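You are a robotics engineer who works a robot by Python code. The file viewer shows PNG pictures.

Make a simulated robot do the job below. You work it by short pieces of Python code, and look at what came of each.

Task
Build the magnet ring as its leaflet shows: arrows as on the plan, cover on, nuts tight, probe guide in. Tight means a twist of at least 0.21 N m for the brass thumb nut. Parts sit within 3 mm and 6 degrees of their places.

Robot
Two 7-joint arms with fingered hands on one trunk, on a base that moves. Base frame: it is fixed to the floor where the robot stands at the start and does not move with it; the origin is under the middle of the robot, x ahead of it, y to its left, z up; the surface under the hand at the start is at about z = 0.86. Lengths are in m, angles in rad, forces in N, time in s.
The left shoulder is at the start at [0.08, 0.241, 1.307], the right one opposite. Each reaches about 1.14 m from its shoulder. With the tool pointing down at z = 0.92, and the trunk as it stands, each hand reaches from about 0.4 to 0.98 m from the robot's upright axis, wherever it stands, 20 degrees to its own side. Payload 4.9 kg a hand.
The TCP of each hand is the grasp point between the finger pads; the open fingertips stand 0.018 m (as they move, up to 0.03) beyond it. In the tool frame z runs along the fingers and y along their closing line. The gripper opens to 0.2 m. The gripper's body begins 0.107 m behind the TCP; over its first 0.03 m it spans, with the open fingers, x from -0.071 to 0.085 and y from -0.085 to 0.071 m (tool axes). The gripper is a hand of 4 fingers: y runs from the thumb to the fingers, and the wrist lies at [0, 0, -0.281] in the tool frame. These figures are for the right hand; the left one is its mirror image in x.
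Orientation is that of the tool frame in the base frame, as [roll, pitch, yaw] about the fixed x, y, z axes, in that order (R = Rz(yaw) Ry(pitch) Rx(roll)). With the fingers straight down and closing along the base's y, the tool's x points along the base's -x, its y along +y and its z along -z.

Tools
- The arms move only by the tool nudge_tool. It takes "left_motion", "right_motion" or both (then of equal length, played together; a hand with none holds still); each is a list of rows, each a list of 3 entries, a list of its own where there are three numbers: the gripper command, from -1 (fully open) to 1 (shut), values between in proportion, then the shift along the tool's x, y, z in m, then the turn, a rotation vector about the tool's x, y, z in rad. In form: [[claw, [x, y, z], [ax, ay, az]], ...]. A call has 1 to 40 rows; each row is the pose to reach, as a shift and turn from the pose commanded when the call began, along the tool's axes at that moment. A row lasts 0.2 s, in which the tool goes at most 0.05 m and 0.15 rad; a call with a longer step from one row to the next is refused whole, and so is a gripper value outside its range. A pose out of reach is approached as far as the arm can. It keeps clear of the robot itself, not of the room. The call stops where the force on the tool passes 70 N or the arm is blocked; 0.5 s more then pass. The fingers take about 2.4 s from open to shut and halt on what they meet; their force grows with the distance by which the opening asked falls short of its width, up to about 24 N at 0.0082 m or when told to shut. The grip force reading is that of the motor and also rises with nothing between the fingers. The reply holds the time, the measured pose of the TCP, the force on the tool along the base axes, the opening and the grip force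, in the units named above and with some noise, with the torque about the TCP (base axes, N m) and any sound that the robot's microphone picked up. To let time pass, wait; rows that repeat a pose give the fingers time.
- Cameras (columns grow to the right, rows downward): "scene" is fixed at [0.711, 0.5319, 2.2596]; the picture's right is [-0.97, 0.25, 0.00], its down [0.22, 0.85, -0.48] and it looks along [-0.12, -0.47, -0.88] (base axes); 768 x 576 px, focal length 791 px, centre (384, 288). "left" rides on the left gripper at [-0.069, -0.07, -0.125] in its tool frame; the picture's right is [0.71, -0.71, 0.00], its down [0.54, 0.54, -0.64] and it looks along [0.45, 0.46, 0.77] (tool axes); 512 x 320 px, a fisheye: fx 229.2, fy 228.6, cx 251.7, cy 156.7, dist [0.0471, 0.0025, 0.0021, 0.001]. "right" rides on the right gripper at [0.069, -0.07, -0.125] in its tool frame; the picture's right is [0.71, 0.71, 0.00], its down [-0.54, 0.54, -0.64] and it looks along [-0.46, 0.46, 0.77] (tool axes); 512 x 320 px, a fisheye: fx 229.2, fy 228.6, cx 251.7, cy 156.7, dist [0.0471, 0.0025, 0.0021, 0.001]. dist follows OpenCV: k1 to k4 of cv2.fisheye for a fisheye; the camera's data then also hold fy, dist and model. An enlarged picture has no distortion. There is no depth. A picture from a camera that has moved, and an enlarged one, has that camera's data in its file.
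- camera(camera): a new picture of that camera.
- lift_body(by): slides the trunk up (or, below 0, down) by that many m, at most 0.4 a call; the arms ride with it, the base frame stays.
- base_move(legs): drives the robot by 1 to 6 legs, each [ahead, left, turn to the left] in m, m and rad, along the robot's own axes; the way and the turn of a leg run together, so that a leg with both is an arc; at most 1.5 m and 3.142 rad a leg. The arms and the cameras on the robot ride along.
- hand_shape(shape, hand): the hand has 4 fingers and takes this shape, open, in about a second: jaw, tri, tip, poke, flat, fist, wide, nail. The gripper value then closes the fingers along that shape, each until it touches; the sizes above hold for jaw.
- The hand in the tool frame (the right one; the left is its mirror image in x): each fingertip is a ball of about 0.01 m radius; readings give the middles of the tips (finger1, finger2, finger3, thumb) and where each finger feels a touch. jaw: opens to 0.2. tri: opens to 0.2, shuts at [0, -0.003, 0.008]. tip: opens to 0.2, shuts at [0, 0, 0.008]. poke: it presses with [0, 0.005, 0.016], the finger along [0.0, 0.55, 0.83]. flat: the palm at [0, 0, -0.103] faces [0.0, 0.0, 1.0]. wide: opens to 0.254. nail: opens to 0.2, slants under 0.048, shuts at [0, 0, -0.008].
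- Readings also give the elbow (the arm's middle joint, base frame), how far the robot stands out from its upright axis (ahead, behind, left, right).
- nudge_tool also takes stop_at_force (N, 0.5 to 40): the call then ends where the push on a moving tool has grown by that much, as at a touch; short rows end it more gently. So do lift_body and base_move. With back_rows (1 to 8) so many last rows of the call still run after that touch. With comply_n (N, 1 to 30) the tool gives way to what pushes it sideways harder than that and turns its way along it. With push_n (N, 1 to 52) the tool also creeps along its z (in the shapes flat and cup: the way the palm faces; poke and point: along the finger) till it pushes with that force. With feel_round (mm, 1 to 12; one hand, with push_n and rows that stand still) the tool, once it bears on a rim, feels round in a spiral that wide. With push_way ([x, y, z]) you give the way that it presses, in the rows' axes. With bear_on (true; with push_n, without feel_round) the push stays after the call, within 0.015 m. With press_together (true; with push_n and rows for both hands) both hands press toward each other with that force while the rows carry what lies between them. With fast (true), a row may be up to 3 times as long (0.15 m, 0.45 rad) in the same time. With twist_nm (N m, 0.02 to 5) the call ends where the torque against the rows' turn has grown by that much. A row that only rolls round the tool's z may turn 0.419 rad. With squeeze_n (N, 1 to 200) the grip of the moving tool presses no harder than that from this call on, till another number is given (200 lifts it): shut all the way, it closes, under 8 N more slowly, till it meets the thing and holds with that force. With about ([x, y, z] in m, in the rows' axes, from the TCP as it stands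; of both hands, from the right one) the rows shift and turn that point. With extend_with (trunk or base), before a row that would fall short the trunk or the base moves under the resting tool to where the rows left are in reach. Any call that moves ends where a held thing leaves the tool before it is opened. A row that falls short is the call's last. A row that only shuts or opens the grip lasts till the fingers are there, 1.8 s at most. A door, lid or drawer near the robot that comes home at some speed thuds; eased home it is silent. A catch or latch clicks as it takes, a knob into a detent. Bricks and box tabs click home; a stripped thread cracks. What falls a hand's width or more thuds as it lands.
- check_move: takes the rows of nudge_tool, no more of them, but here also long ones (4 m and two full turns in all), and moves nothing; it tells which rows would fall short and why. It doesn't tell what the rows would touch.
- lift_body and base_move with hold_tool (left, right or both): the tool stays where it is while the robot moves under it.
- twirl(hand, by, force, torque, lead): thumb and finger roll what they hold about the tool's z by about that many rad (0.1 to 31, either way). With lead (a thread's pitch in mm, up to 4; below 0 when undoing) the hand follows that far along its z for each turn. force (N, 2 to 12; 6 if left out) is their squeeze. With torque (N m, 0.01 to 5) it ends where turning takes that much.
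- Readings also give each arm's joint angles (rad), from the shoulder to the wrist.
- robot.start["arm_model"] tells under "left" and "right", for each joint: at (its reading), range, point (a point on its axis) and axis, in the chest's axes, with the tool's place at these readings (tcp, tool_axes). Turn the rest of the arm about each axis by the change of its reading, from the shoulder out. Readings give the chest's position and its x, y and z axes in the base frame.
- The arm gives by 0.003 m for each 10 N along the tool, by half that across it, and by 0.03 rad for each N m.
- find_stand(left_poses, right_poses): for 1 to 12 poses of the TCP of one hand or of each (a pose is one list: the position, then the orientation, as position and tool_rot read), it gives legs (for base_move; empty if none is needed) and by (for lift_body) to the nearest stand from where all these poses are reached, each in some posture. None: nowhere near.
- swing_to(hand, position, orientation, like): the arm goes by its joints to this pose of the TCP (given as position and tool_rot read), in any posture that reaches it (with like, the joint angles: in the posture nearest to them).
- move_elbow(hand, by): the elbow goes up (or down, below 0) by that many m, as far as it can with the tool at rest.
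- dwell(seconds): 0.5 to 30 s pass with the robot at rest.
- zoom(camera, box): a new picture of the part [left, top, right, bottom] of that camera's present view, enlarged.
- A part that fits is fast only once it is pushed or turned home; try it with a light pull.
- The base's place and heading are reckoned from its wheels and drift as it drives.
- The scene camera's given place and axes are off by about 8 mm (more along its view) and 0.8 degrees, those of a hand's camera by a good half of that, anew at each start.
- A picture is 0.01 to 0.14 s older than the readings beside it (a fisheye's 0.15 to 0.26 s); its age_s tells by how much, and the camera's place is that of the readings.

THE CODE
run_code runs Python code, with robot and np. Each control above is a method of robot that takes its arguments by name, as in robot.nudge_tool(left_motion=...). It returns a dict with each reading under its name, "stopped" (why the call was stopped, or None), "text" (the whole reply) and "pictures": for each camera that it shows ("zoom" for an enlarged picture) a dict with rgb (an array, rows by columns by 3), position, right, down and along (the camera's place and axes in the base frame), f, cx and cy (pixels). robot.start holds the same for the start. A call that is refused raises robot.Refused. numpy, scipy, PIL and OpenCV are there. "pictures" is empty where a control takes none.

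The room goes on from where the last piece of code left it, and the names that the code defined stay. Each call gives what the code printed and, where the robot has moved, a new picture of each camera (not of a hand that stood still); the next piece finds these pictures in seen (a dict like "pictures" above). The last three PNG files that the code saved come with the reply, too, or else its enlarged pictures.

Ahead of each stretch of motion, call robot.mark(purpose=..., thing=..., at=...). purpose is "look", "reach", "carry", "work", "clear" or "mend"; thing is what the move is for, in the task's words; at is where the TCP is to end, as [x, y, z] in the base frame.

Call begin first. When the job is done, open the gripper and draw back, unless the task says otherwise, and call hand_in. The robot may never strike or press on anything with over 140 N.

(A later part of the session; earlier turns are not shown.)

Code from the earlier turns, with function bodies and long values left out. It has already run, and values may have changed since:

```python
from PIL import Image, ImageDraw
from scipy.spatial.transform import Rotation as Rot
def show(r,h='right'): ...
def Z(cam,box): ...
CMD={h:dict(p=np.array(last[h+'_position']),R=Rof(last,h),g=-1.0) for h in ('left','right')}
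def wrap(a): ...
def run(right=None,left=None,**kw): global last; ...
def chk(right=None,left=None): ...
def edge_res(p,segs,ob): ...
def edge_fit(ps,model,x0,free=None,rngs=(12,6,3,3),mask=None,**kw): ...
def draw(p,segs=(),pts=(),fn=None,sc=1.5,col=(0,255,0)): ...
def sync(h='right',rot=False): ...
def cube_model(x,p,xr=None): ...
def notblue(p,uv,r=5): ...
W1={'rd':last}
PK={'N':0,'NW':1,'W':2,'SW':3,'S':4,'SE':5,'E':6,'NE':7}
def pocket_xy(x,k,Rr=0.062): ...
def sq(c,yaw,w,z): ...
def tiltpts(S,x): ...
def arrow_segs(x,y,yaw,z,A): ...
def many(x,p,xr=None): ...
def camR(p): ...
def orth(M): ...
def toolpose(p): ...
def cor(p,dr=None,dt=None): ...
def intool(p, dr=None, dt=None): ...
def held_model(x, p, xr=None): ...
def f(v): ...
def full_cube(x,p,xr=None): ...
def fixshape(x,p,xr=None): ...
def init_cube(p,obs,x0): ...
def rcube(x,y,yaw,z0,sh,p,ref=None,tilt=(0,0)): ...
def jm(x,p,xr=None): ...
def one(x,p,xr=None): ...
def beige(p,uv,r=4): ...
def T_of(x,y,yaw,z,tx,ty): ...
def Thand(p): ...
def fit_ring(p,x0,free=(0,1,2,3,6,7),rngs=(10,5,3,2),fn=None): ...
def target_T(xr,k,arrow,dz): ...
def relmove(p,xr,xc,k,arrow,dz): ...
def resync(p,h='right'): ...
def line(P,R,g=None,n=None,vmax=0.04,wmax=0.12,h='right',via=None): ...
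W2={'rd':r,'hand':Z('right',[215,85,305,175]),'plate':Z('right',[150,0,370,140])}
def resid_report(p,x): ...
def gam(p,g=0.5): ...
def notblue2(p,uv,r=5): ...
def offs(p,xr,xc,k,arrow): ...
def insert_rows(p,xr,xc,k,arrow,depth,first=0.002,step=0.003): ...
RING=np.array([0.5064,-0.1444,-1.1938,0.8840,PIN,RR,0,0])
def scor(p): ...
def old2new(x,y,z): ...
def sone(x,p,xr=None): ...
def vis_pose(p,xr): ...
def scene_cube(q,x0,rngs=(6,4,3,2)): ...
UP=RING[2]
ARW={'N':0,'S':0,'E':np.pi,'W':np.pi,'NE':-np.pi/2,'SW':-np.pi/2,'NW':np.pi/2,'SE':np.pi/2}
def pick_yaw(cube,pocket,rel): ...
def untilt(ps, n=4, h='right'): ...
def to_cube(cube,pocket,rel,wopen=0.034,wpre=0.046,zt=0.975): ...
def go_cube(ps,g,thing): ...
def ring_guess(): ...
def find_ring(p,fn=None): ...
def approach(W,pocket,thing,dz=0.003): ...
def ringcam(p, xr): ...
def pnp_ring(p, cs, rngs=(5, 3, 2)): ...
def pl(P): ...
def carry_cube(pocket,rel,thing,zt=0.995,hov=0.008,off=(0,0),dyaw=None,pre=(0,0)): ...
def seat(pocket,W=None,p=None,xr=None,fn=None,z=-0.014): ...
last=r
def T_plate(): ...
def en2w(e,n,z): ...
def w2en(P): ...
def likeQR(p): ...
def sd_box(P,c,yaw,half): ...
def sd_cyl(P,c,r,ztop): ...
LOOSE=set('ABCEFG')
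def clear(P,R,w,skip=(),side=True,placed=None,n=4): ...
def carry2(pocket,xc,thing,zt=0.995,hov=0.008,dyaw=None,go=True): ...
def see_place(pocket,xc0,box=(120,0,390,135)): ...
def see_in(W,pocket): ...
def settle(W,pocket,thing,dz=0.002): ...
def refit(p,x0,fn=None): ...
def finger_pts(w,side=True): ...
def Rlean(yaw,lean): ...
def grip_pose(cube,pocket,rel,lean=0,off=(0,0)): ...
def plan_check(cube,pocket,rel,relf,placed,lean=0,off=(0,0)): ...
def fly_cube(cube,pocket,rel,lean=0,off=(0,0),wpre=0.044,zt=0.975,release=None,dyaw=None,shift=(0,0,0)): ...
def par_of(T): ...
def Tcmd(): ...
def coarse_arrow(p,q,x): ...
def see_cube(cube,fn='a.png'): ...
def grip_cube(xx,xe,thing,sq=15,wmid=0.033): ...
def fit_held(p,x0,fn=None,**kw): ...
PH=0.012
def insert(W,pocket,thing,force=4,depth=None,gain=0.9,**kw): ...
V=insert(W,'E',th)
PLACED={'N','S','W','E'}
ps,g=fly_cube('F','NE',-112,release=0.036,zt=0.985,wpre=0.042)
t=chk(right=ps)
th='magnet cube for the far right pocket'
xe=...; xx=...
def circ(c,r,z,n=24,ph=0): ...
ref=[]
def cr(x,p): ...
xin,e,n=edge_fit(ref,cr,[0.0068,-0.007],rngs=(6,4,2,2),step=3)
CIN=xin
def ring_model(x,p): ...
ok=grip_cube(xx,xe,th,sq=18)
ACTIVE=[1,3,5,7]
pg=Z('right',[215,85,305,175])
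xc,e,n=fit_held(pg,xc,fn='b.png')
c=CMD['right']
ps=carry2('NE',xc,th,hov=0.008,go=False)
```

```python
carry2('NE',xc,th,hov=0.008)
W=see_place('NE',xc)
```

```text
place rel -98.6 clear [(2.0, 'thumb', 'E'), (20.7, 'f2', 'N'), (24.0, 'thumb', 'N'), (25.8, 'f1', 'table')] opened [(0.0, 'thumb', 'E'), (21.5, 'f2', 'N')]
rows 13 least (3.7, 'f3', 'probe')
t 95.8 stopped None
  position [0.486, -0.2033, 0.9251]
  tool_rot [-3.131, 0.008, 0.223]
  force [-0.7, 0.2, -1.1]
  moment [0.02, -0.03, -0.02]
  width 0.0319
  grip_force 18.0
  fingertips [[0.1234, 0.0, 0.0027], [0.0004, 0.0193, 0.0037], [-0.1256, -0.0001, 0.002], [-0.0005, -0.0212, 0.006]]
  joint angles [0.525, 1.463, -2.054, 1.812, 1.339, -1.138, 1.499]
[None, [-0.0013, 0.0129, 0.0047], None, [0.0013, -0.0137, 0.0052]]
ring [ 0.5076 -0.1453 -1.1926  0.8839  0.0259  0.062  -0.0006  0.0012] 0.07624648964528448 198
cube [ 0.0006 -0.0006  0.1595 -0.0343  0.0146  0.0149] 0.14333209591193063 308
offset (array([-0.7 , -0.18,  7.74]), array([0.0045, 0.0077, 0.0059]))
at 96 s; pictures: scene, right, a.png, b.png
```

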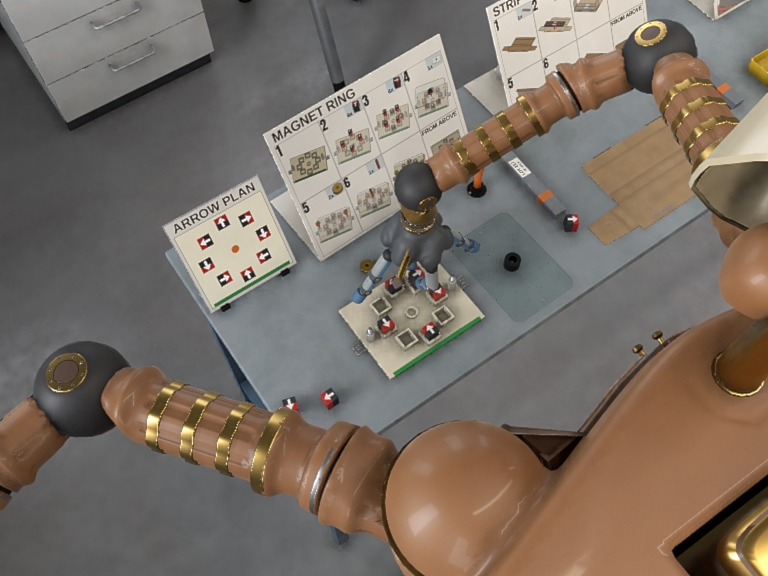

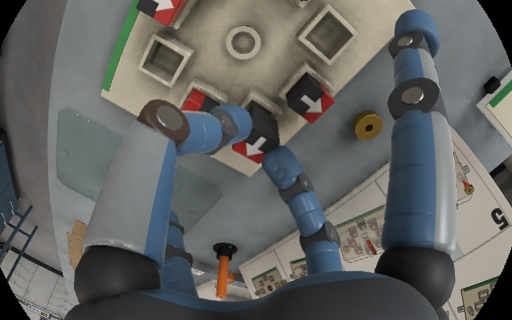

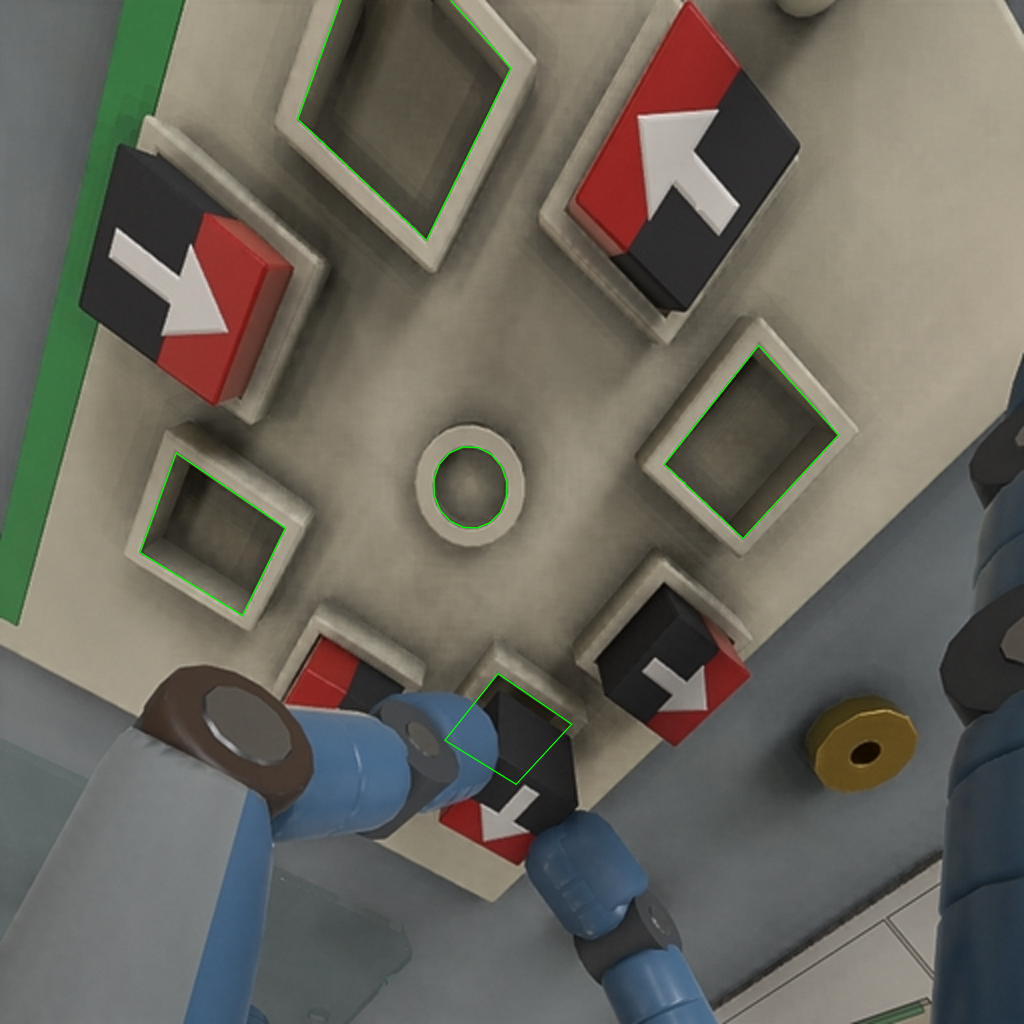

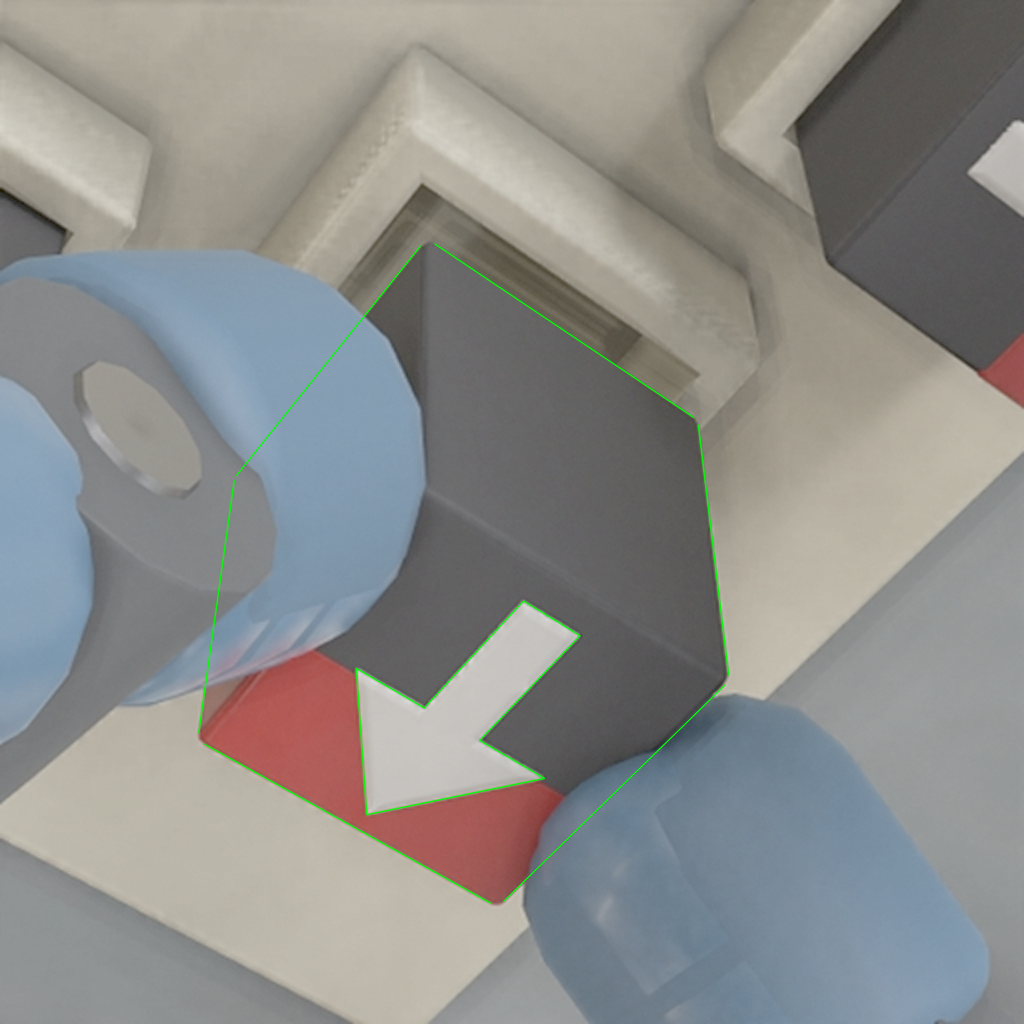

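```python
V=insert(W,'NE',th,gain=0.7)
```

```text
t 97.2 stopped stopped in row 4 (right hand): the force on the tool changed by as much as was asked; the commanded pose now lies on the row's line, as far along as the tool got
  position [0.4859, -0.2046, 0.9195]
  tool_rot [-3.135, 0.017, 0.223]
  force [1.2, 0.5, -0.3]
  moment [-0.04, 0.0, 0.02]
  width 0.0316
  grip_force 18.0
  fingertips [[0.1234, 0.0, 0.0027], [0.0011, 0.0177, 0.0038], [-0.1256, -0.0001, 0.002], [-0.0005, -0.0212, 0.006]]
  joint angles [0.513, 1.454, -2.058, 1.799, 1.33, -1.147, 1.503]
[None, [-0.0008, 0.0123, 0.0046], None, [0.0005, -0.0135, 0.0051]]
ring [ 0.5069 -0.1443 -1.1937  0.8838  0.0259  0.062  -0.0008  0.0029] 0.07326415206975984 194
cube [ 0.0002 -0.0009  0.1872 -0.0343  0.0146  0.0149] 0.2812848821010707 138
offset (array([-0.66,  2.18,  2.12]), array([ 0.0075, -0.0041,  0.0339]))
vis [ 0.4842 -0.204   0.9204] cmd [ 0.4859 -0.2046  0.9195]
at 97 s; pictures: scene, right, a.png, b.png
```

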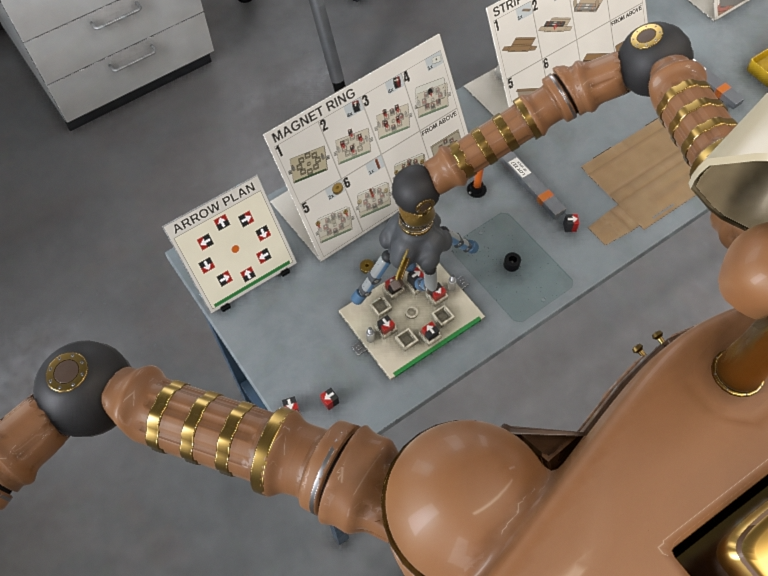

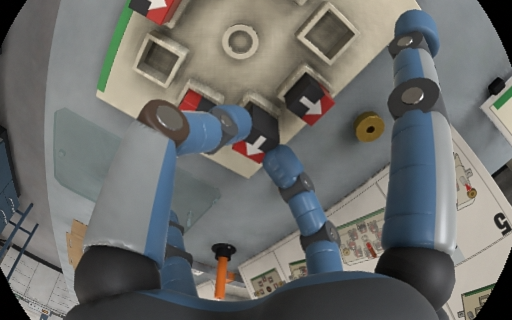

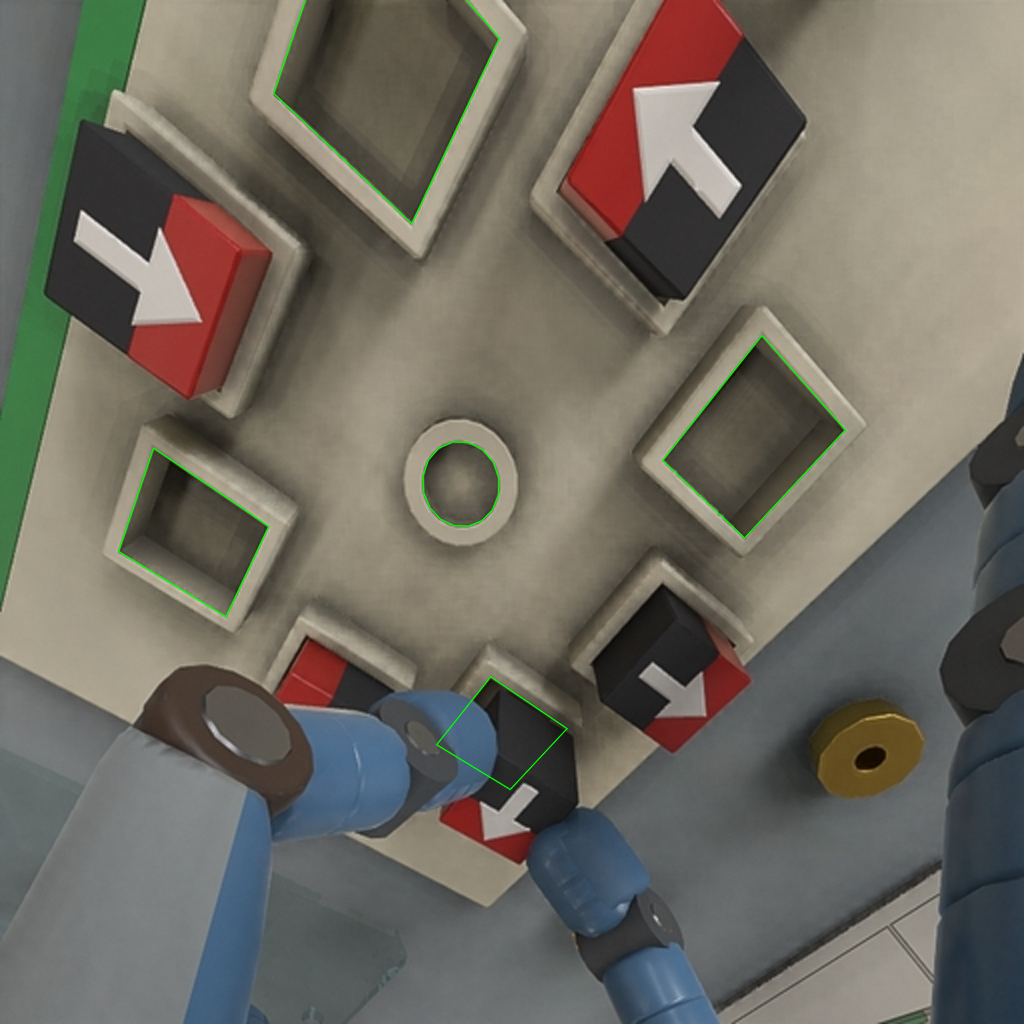

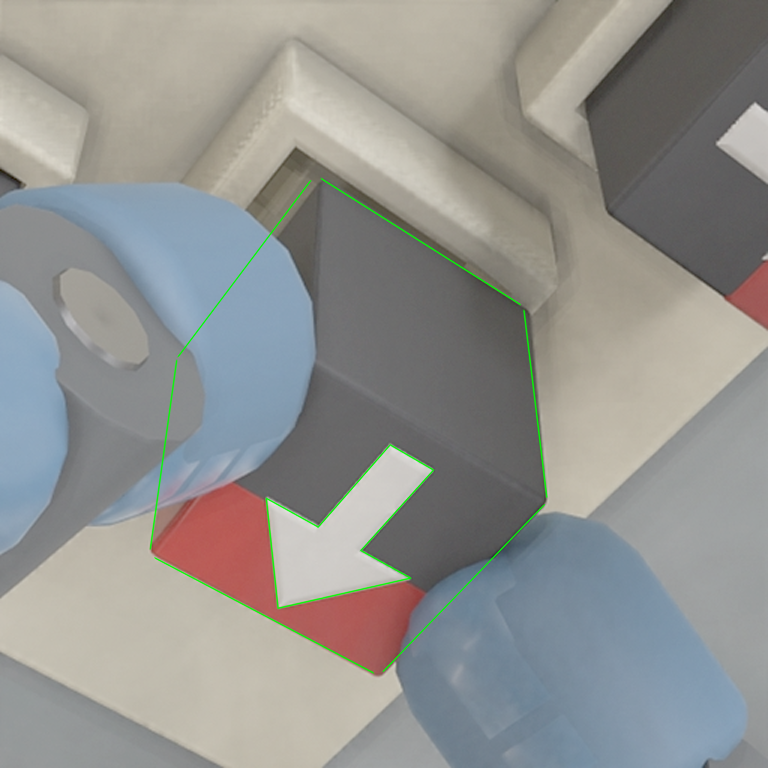

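```python
print(refit(V['hand'],V['xc']))
V['xc'],e,n=fit_held(V['hand'],V['xc'],fn='c.png');print(V['xc'],e,n);print(offs(V['plate'],V['xr'],V['xc'],PK['NE'],ARW['NE']))
```

```text
(array([ 0.0001, -0.    ,  0.1877, -0.0343,  0.0419,  0.0176]), 0.09629624975559727, 244)
[-0.0001 -0.0003  0.1867 -0.0341  0.0387  0.0202] 0.11975883246029419 309
(array([-0.85,  2.85,  2.31]), array([ 0.0322, -0.0029,  0.0335]))
at 97 s; pictures: c.png
```

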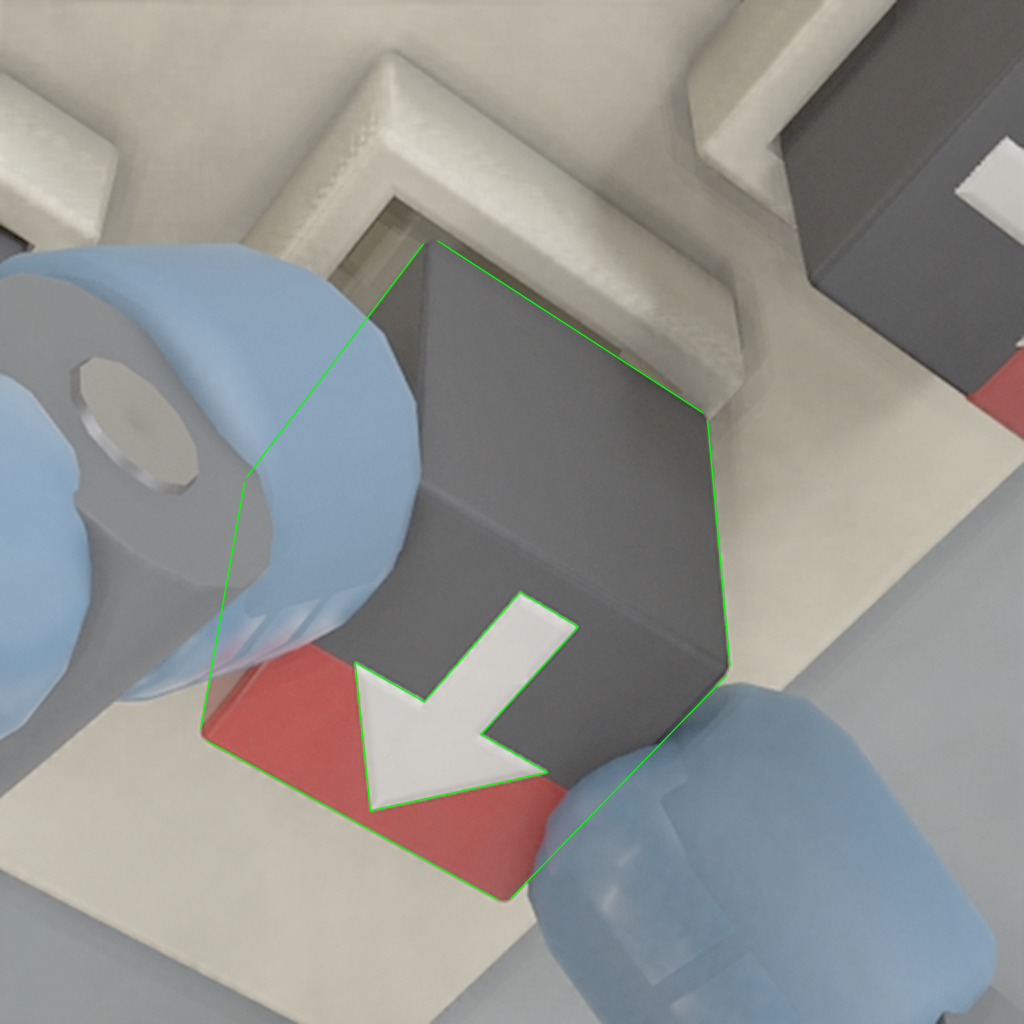

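```python
def insert(W,pocket,thing,force=3,depth=None,gain=0.9,mend=False,**kw):
    o,a=offs(W['plate'],W['xr'],W['xc'],PK[pocket],ARW[pocket]);h0=o[2]/1000;depth=PH+0.0015 if depth is None else depth
    dzs=[max((h0+0.002)/2,0.0022),0.0015]+list(np.arange(-0.0005,-depth+0.001,-0.003))+[-depth]
    keep=Rot.from_euler('z',UP+ARW[pocket]).apply([o[0],o[1],0])/1000*(1-gain);ps=[]
    for dz in dzs:
        P,R,D=relmove(W['plate'],W['xr'],W['xc'],PK[pocket],ARW[pocket],dz);ps.append((P+keep,R,CMD['right']['g']))
    robot.mark(purpose='mend' if mend else 'carry',thing=thing,at=ps[-1][0].tolist())
    r=run(right=ps,stop_at_force=force,**kw);show(r);print(r.get('right_touch'))
    return see_in(W,pocket)
V=insert(V,'NE',th,gain=0.85,mend=True)
```

```text
t 99.3 stopped stopped in row 7 (right hand): the force on the tool changed by as much as was asked; the commanded pose now lies on the row's line, as far along as the tool got
  position [0.4841, -0.2029, 0.9055]
  tool_rot [-3.098, 0.023, 0.187]
  force [0.2, 0.8, 0.6]
  moment [-0.01, 0.01, -0.02]
  width 0.0315
  grip_force 18.0
  fingertips [[0.1234, 0.0, 0.0027], [0.001, 0.0177, 0.0047], [-0.1256, -0.0001, 0.002], [-0.0005, -0.0212, 0.006]]
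  joint angles [0.511, 1.422, -2.054, 1.756, 1.356, -1.152, 1.494]
[None, [-0.0013, 0.0108, 0.0047], None, [0.0009, -0.0142, 0.0057]]
ring [ 0.5079 -0.1453 -1.1948  0.8845  0.0259  0.062   0.0015  0.001 ] 0.07839710745735198 201
cube [-0.0002 -0.0004  0.1838 -0.0341  0.0387  0.0202] 0.1292730882681693 138
offset (array([ -0.99,  -0.54, -11.13]), array([-0.0029,  0.002 , -0.0073]))
vis [ 0.4833 -0.2021  0.9069] cmd [ 0.4841 -0.2029  0.9055]
at 99 s; pictures: scene, right, a.png, b.png
```

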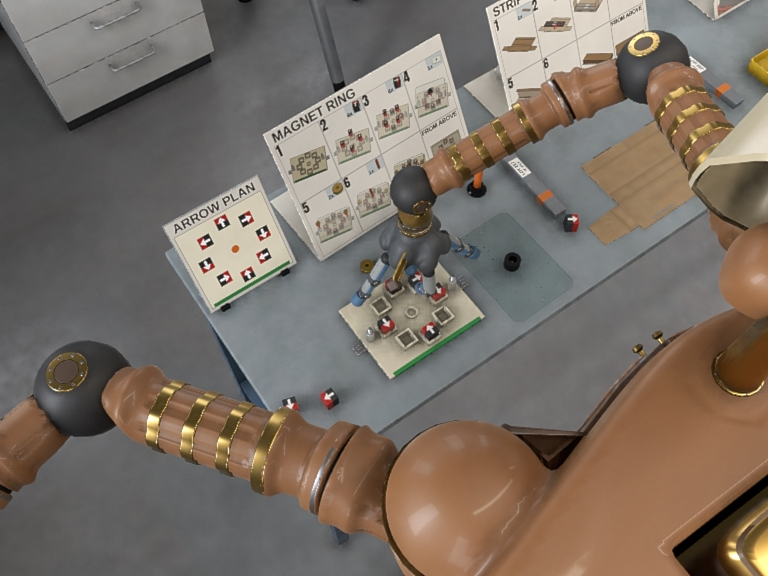

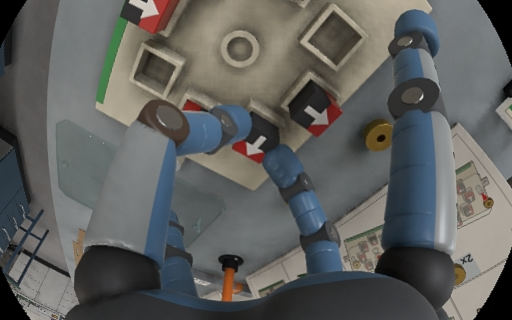

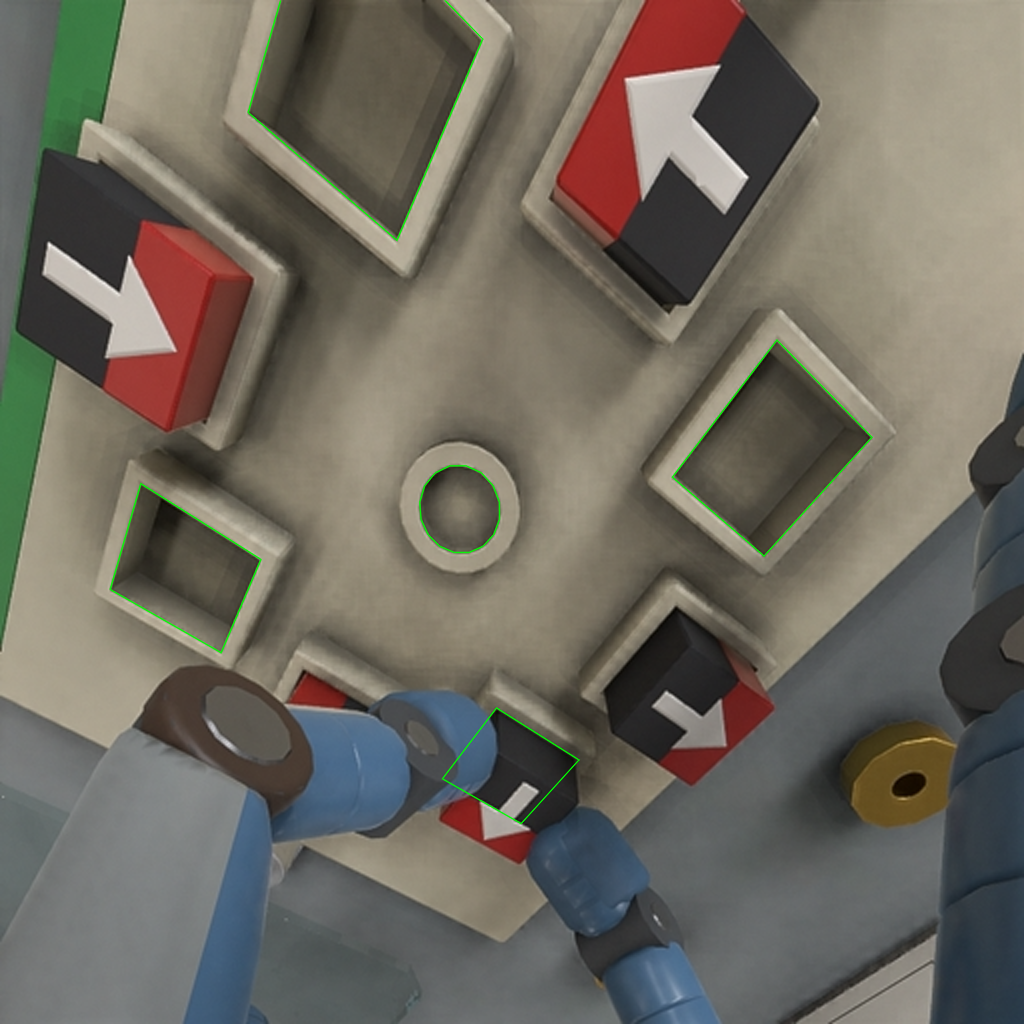

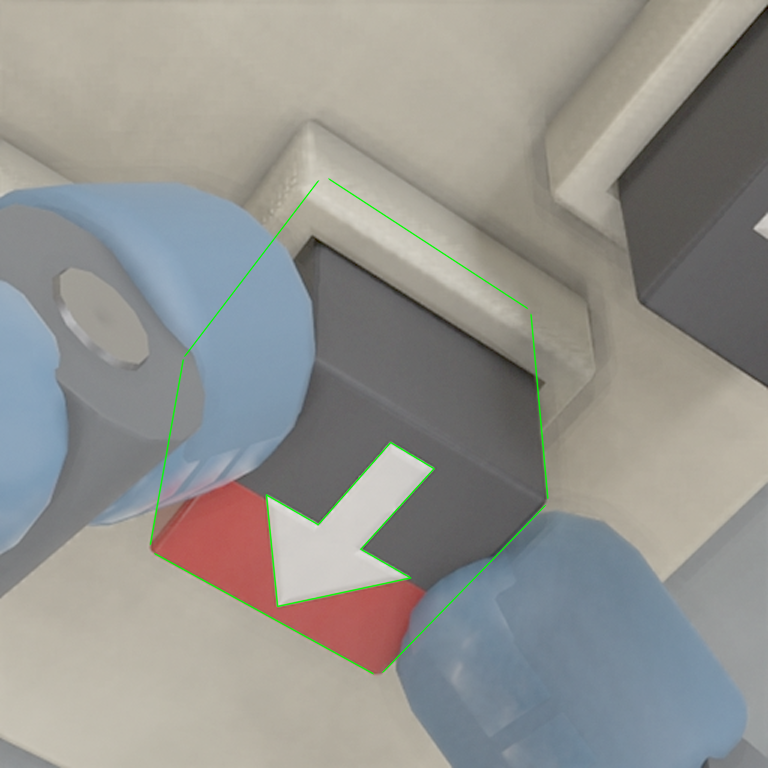

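```python
CMD['right']['p'],CMD['right']['R']=V['vis'];PLACED.add('NE');JUST='NE';GD=0.0035
ps,g=fly_cube('C','NW',-21,release=0.034,zt=0.975,wpre=0.041)
t=chk(right=ps);print(t)
th='magnet cube for the far left pocket'
if t.startswith('every'):
    robot.mark(purpose='reach',thing=th,at=g.tolist())
    r=run(right=ps);show(r);JUST=None
    xx,xe=see_cube('C')
    ps_=Z('scene',[345,255,495,368]);Image.fromarray(ps_['rgb']).save('b.png')
```

```text
rows 20 least clearance (1.5, 'thumb', 'E')
every row is in reach
right fingertips at the last pose, as now bent (base frame): [[0.695, 0.121, 0.893], [0.718, -0.002, 0.891], [0.706, -0.129, 0.894], [0.679, -0.004, 0.89]]
t 103.6 stopped None
  position [0.7002, -0.0039, 0.8954]
  tool_rot [-3.135, 0.0, 1.615]
  force [0.5, 0.2, -0.8]
  moment [-0.02, 0.02, 0.0]
  width 0.0411
  grip_force 0.1
  fingertips [[0.1451, 0.0004, -0.0124], [-0.0001, 0.0305, 0.0081], [-0.1468, -0.0005, -0.0129], [0.0005, -0.0302, 0.0079]]
  joint angles [-0.058, 1.386, -2.016, 1.613, 1.346, -1.145, 0.506]
expected [ 0.      0.      1.9373 -0.0349  0.      0.    ] seen [-0.0007  0.0007  1.9274 -0.0341  0.      0.    ] 0.17560622912151835 400
at 104 s; pictures: scene, right, a.png, b.png
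```

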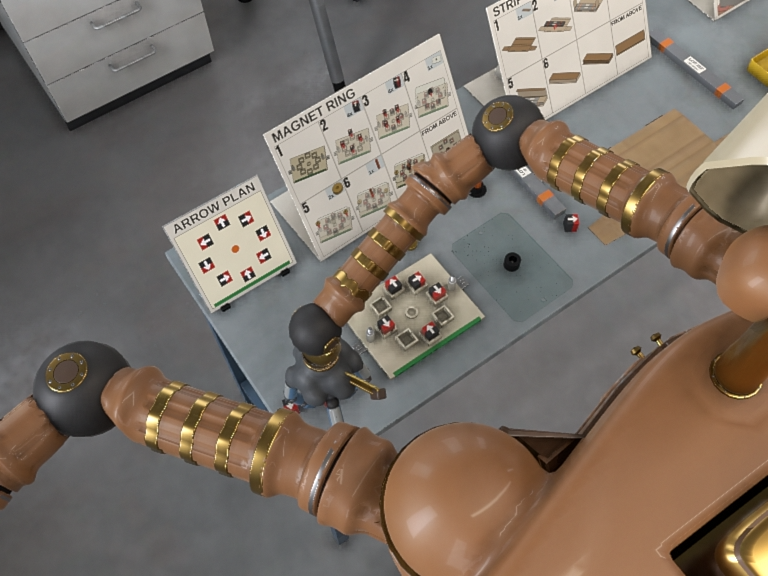

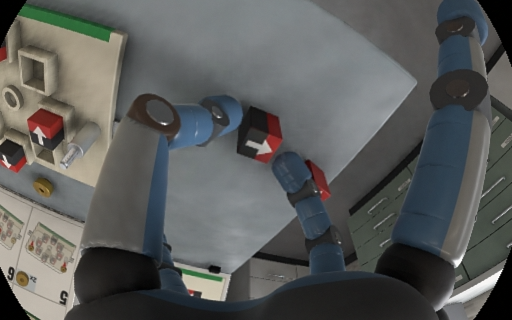

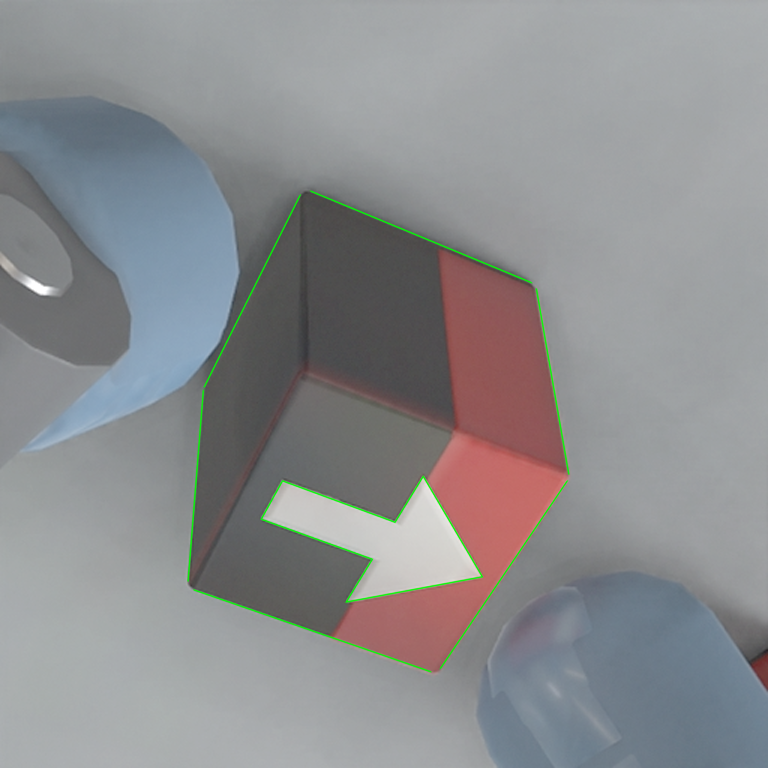

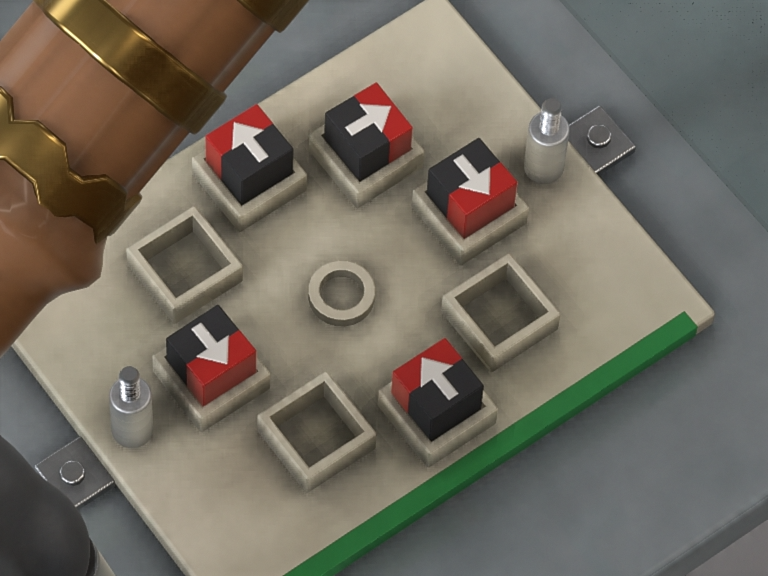

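```python
def grip_ok():
    t=last.get('right_touch') or [None]*4
    return t[1] is not None and t[3] is not None and 0.022<t[1][1]-t[3][1]<0.029 and last['right_grip_force']>9
grip_cube(xx,xe,th,sq=14)
pg=Z('right',[215,85,305,175]);xc,e,n=fit_held(pg,xe);print(xc,e,n)
ACTIVE=[1,3,5]
if grip_ok() and n>150:
    LOOSE.discard('C');carry2('NW',xc,th,hov=0.006)
    W=see_place('NW',xc)
```

```text
grip 106.4 None 0.0297 13.7 [-0.8, -0.2, -0.3] [None, [-0.0009, 0.0115, 0.0053], None, [0.0018, -0.0124, 0.0059]] [[0.126, 0.0002, 0.0007], [-0.0002, 0.019, 0.005], [-0.1249, 0.0006, 0.0021], [0.0, -0.0194, 0.0061]]
[-0.0001 -0.      1.6857 -0.0335  0.0102  0.0054] 0.15866078034111633 320
place rel -6.6 clear [(-0.5, 'thumb', 'N'), (21.2, 'f2', 'W'), (25.8, 'f2', 'table'), (25.9, 'f1', 'table')] opened [(-2.5, 'thumb', 'N'), (21.8, 'f2', 'W')]
rows 14 least (7.8, 'thumb', 'N')
t 109.3 stopped None
  position [0.5645, -0.1717, 0.9223]
  tool_rot [-3.128, 0.002, 1.832]
  force [0.0, 0.4, -0.8]
  moment [0.04, 0.01, 0.01]
  width 0.0297
  grip_force 14.4
  fingertips [[0.116, -0.0004, 0.0071], [-0.0014, 0.0185, 0.005], [-0.1156, 0.0003, 0.0059], [0.0, -0.0194, 0.0061]]
  joint angles [0.318, 1.491, -2.07, 1.73, 1.386, -1.105, 0.005]
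[None, [-0.0011, 0.0122, 0.0059], None, [0.001, -0.0128, 0.0059]]
ring [ 0.5078 -0.1437 -1.1933  0.8797  0.0259  0.062   0.0014 -0.0024] 0.07927966034632336 147
cube [ 0.      0.0002  1.6781 -0.0335  0.0158  0.0032] 0.18345499438100624 318
offset (array([-0.62, -1.4 ,  8.83]), array([-0.0016, -0.0012, -0.0083]))
at 109 s; pictures: scene, right, a.png, b.png
```

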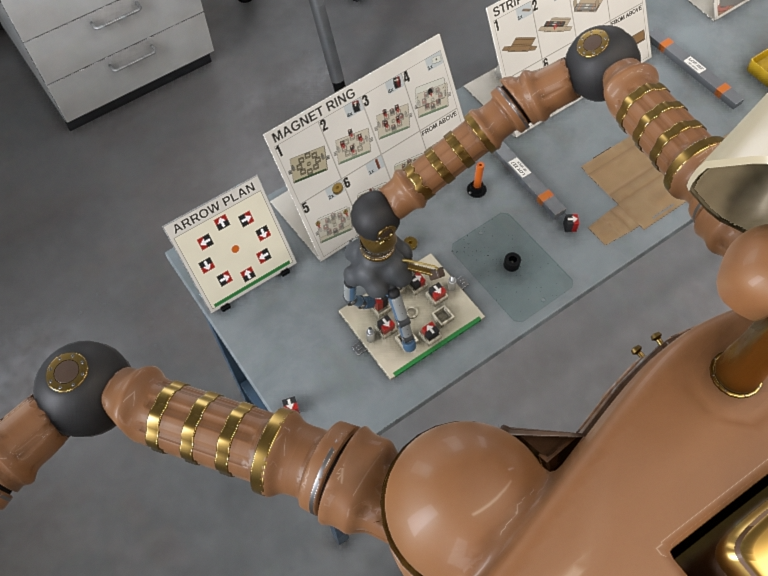

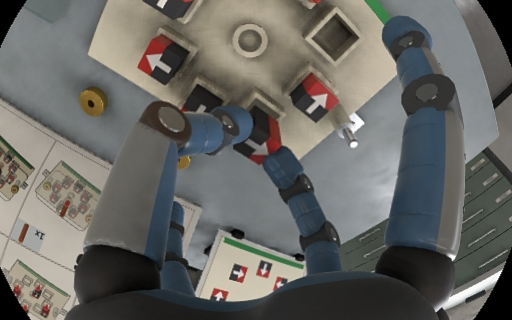

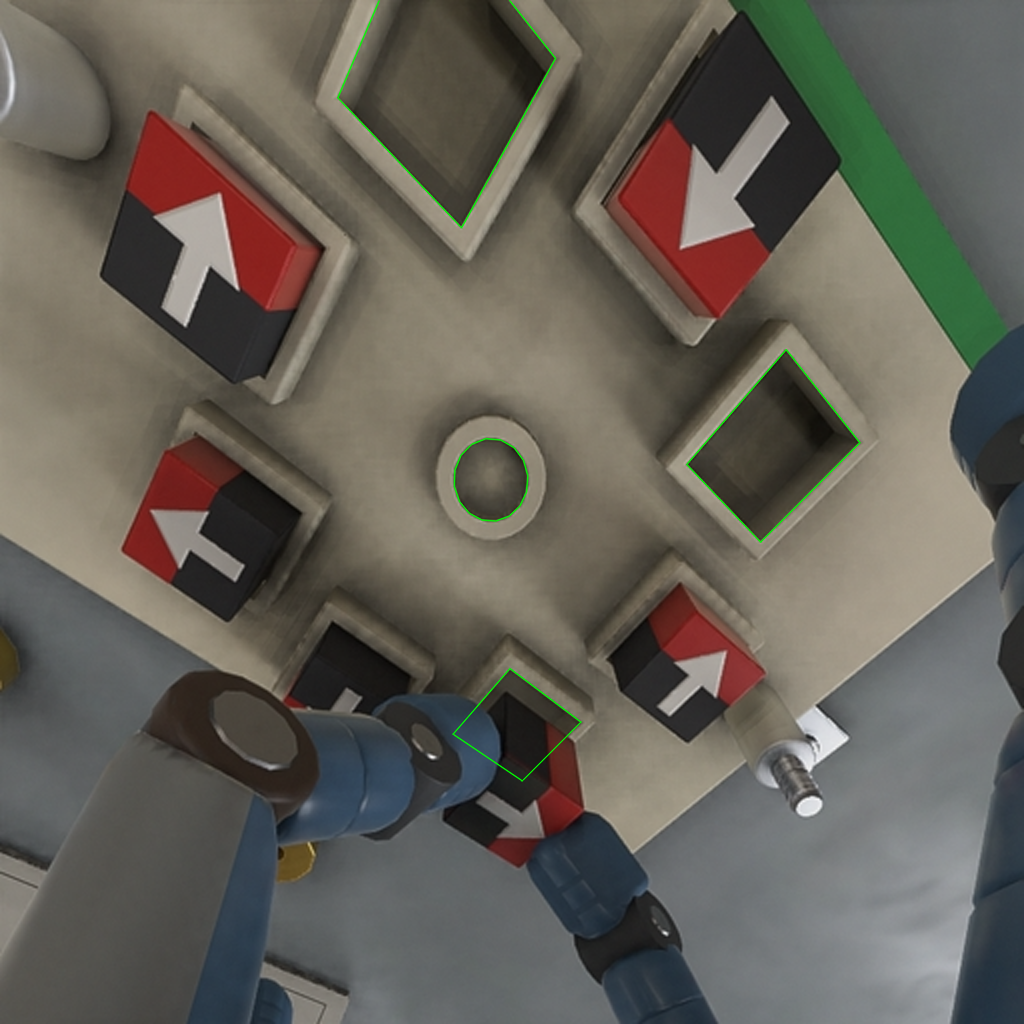

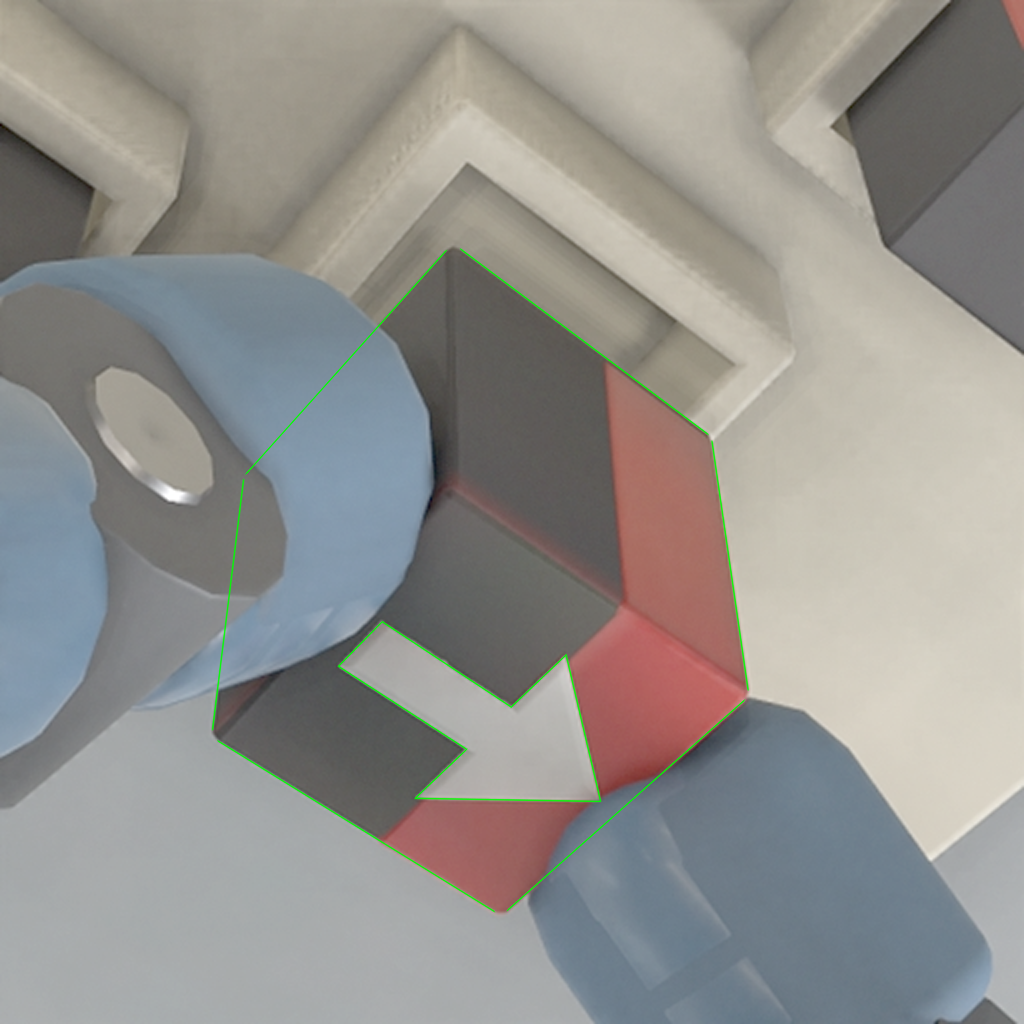

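```python
print(toolpose(W['plate'])[0],CMD['right']['p'])
r=robot.dwell(seconds=0.5);last=r;print(r['right_position'],r['right_force'])
W=see_place('NW',W['xc']);print(toolpose(W['plate'])[0])
```

```text
[ 0.5648 -0.1696  0.9222] [ 0.5636 -0.1688  0.9235]
[0.5649, -0.1715, 0.9228] [0.1, 0.3, -1.8]
ring [ 0.5077 -0.1434 -1.1931  0.8833  0.0259  0.062   0.0022 -0.0018] 0.07982886095389455 156
cube [ 0.0001  0.0002  1.6782 -0.0336  0.0162  0.0038] 0.17657904976915367 321
offset (array([-0.16, -1.72,  5.69]), array([-0.0033, -0.0022, -0.0082]))
[ 0.5652 -0.1694  0.9226]
at 110 s; pictures: scene, a.png, b.png
```

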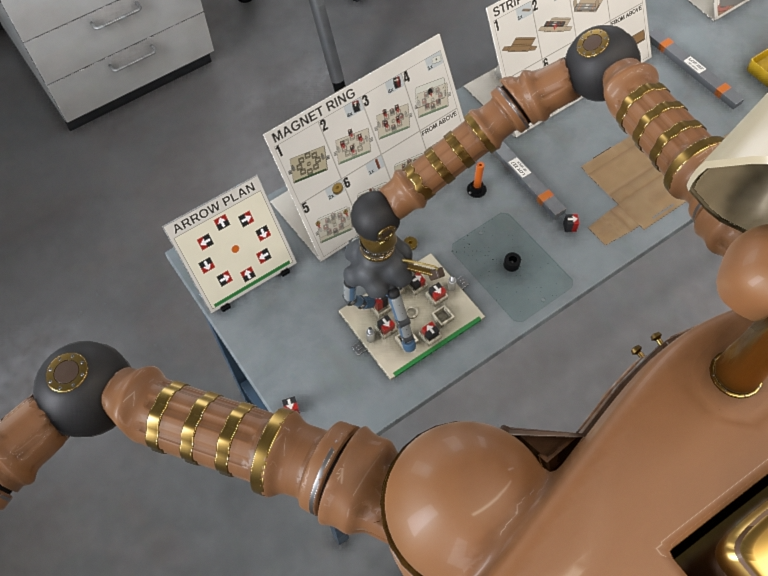

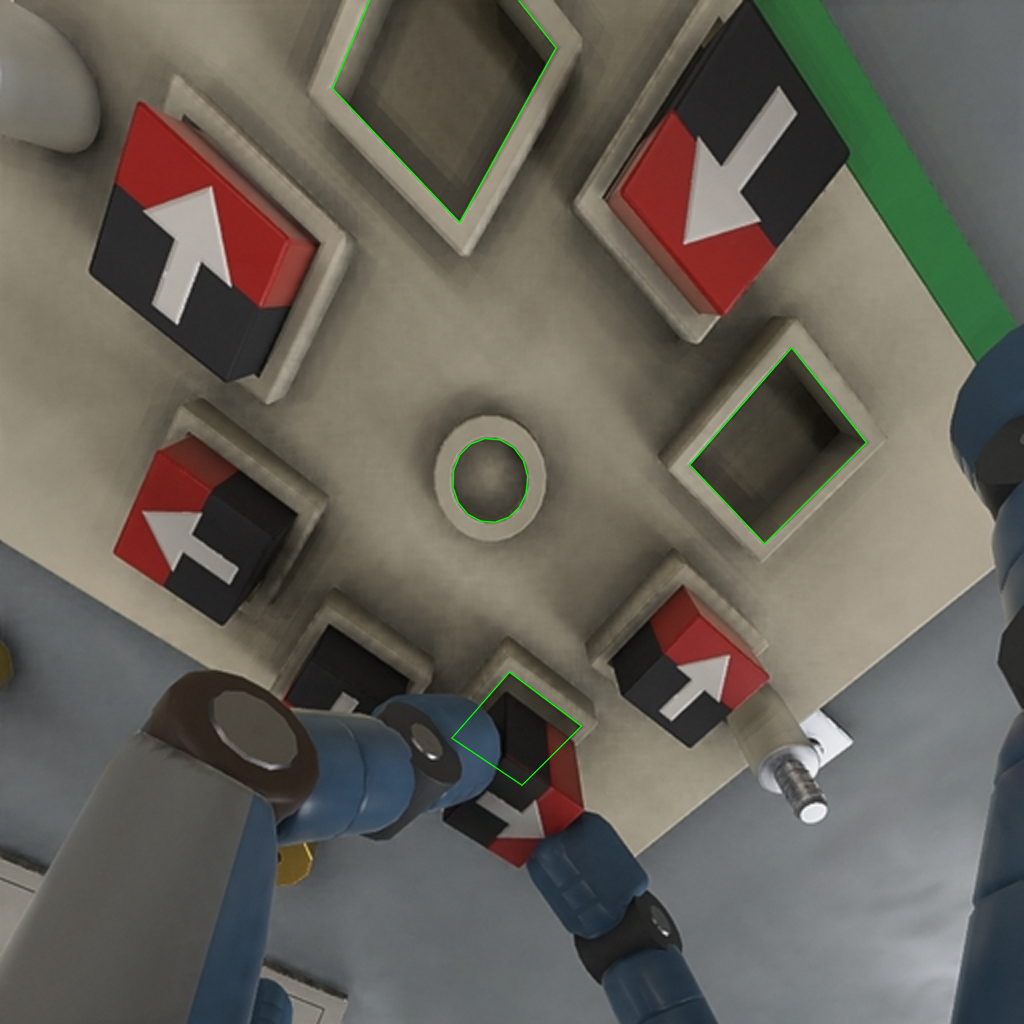

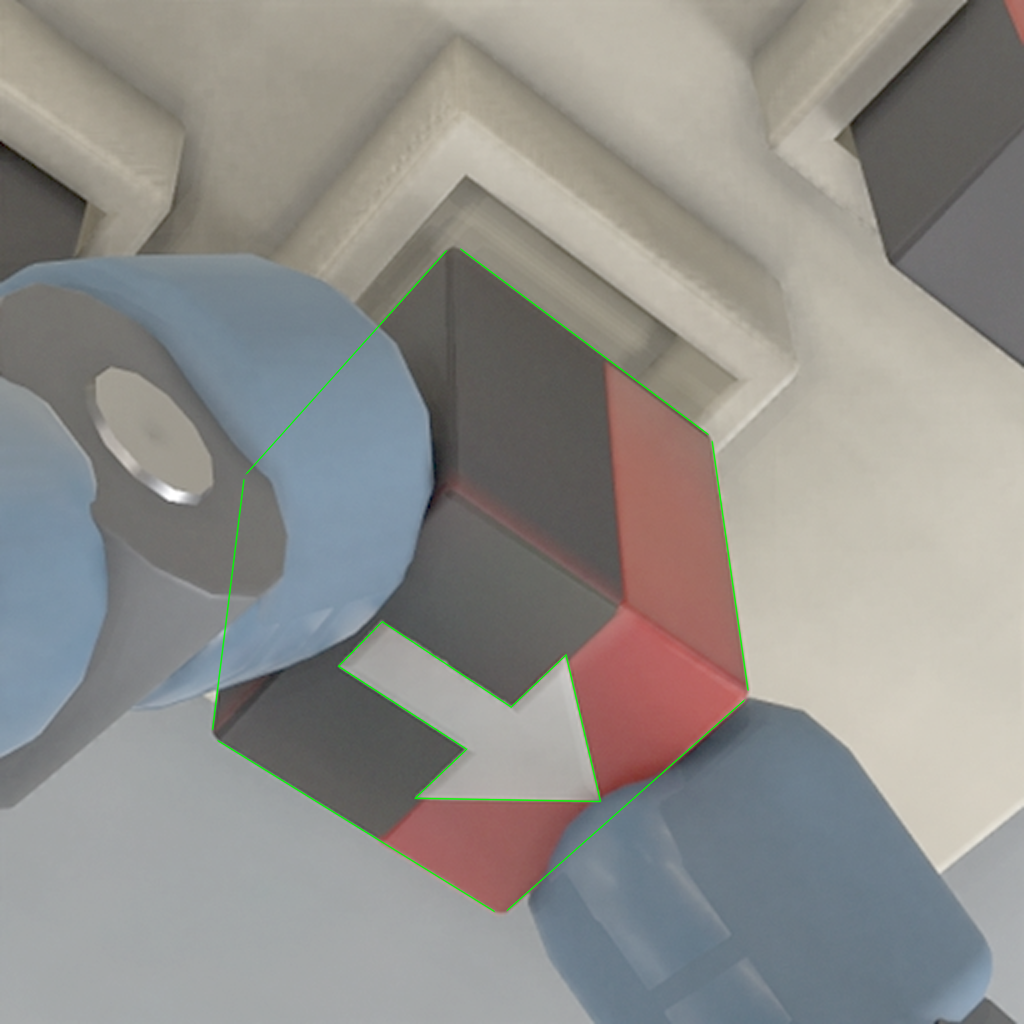

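```python
V=insert(W,'NW',th,gain=0.85)
```

```text
t 112.0 stopped stopped in row 7 (right hand): the force on the tool changed by as much as was asked; the commanded pose now lies on the row's line, as far along as the tool got
  position [0.5632, -0.1671, 0.9061]
  tool_rot [-3.128, 0.001, 1.839]
  force [0.6, -0.1, 0.7]
  moment [-0.01, 0.0, 0.01]
  width 0.0293
  grip_force 14.3
  fingertips [[0.116, -0.0004, 0.0071], [-0.0004, 0.0196, 0.0063], [-0.1156, 0.0003, 0.0059], [0.0, -0.0194, 0.0061]]
  joint angles [0.314, 1.464, -2.082, 1.71, 1.365, -1.096, -0.005]
[None, [-0.0008, 0.0122, 0.0057], None, [0.0003, -0.014, 0.0061]]
ring [ 0.5076 -0.1437 -1.1928  0.8844  0.0259  0.062   0.0005 -0.0035] 0.09773552079053023 154
cube [-0.0002  0.0002  1.6897 -0.0336  0.0162  0.0038] 0.14102323925419083 138
offset (array([ -0.63,   1.23, -11.8 ]), array([0.0019, 0.0008, 0.0125]))
vis [ 0.5627 -0.1682  0.9058] cmd [ 0.5632 -0.1671  0.9061]
at 112 s; pictures: scene, right, a.png, b.png
```

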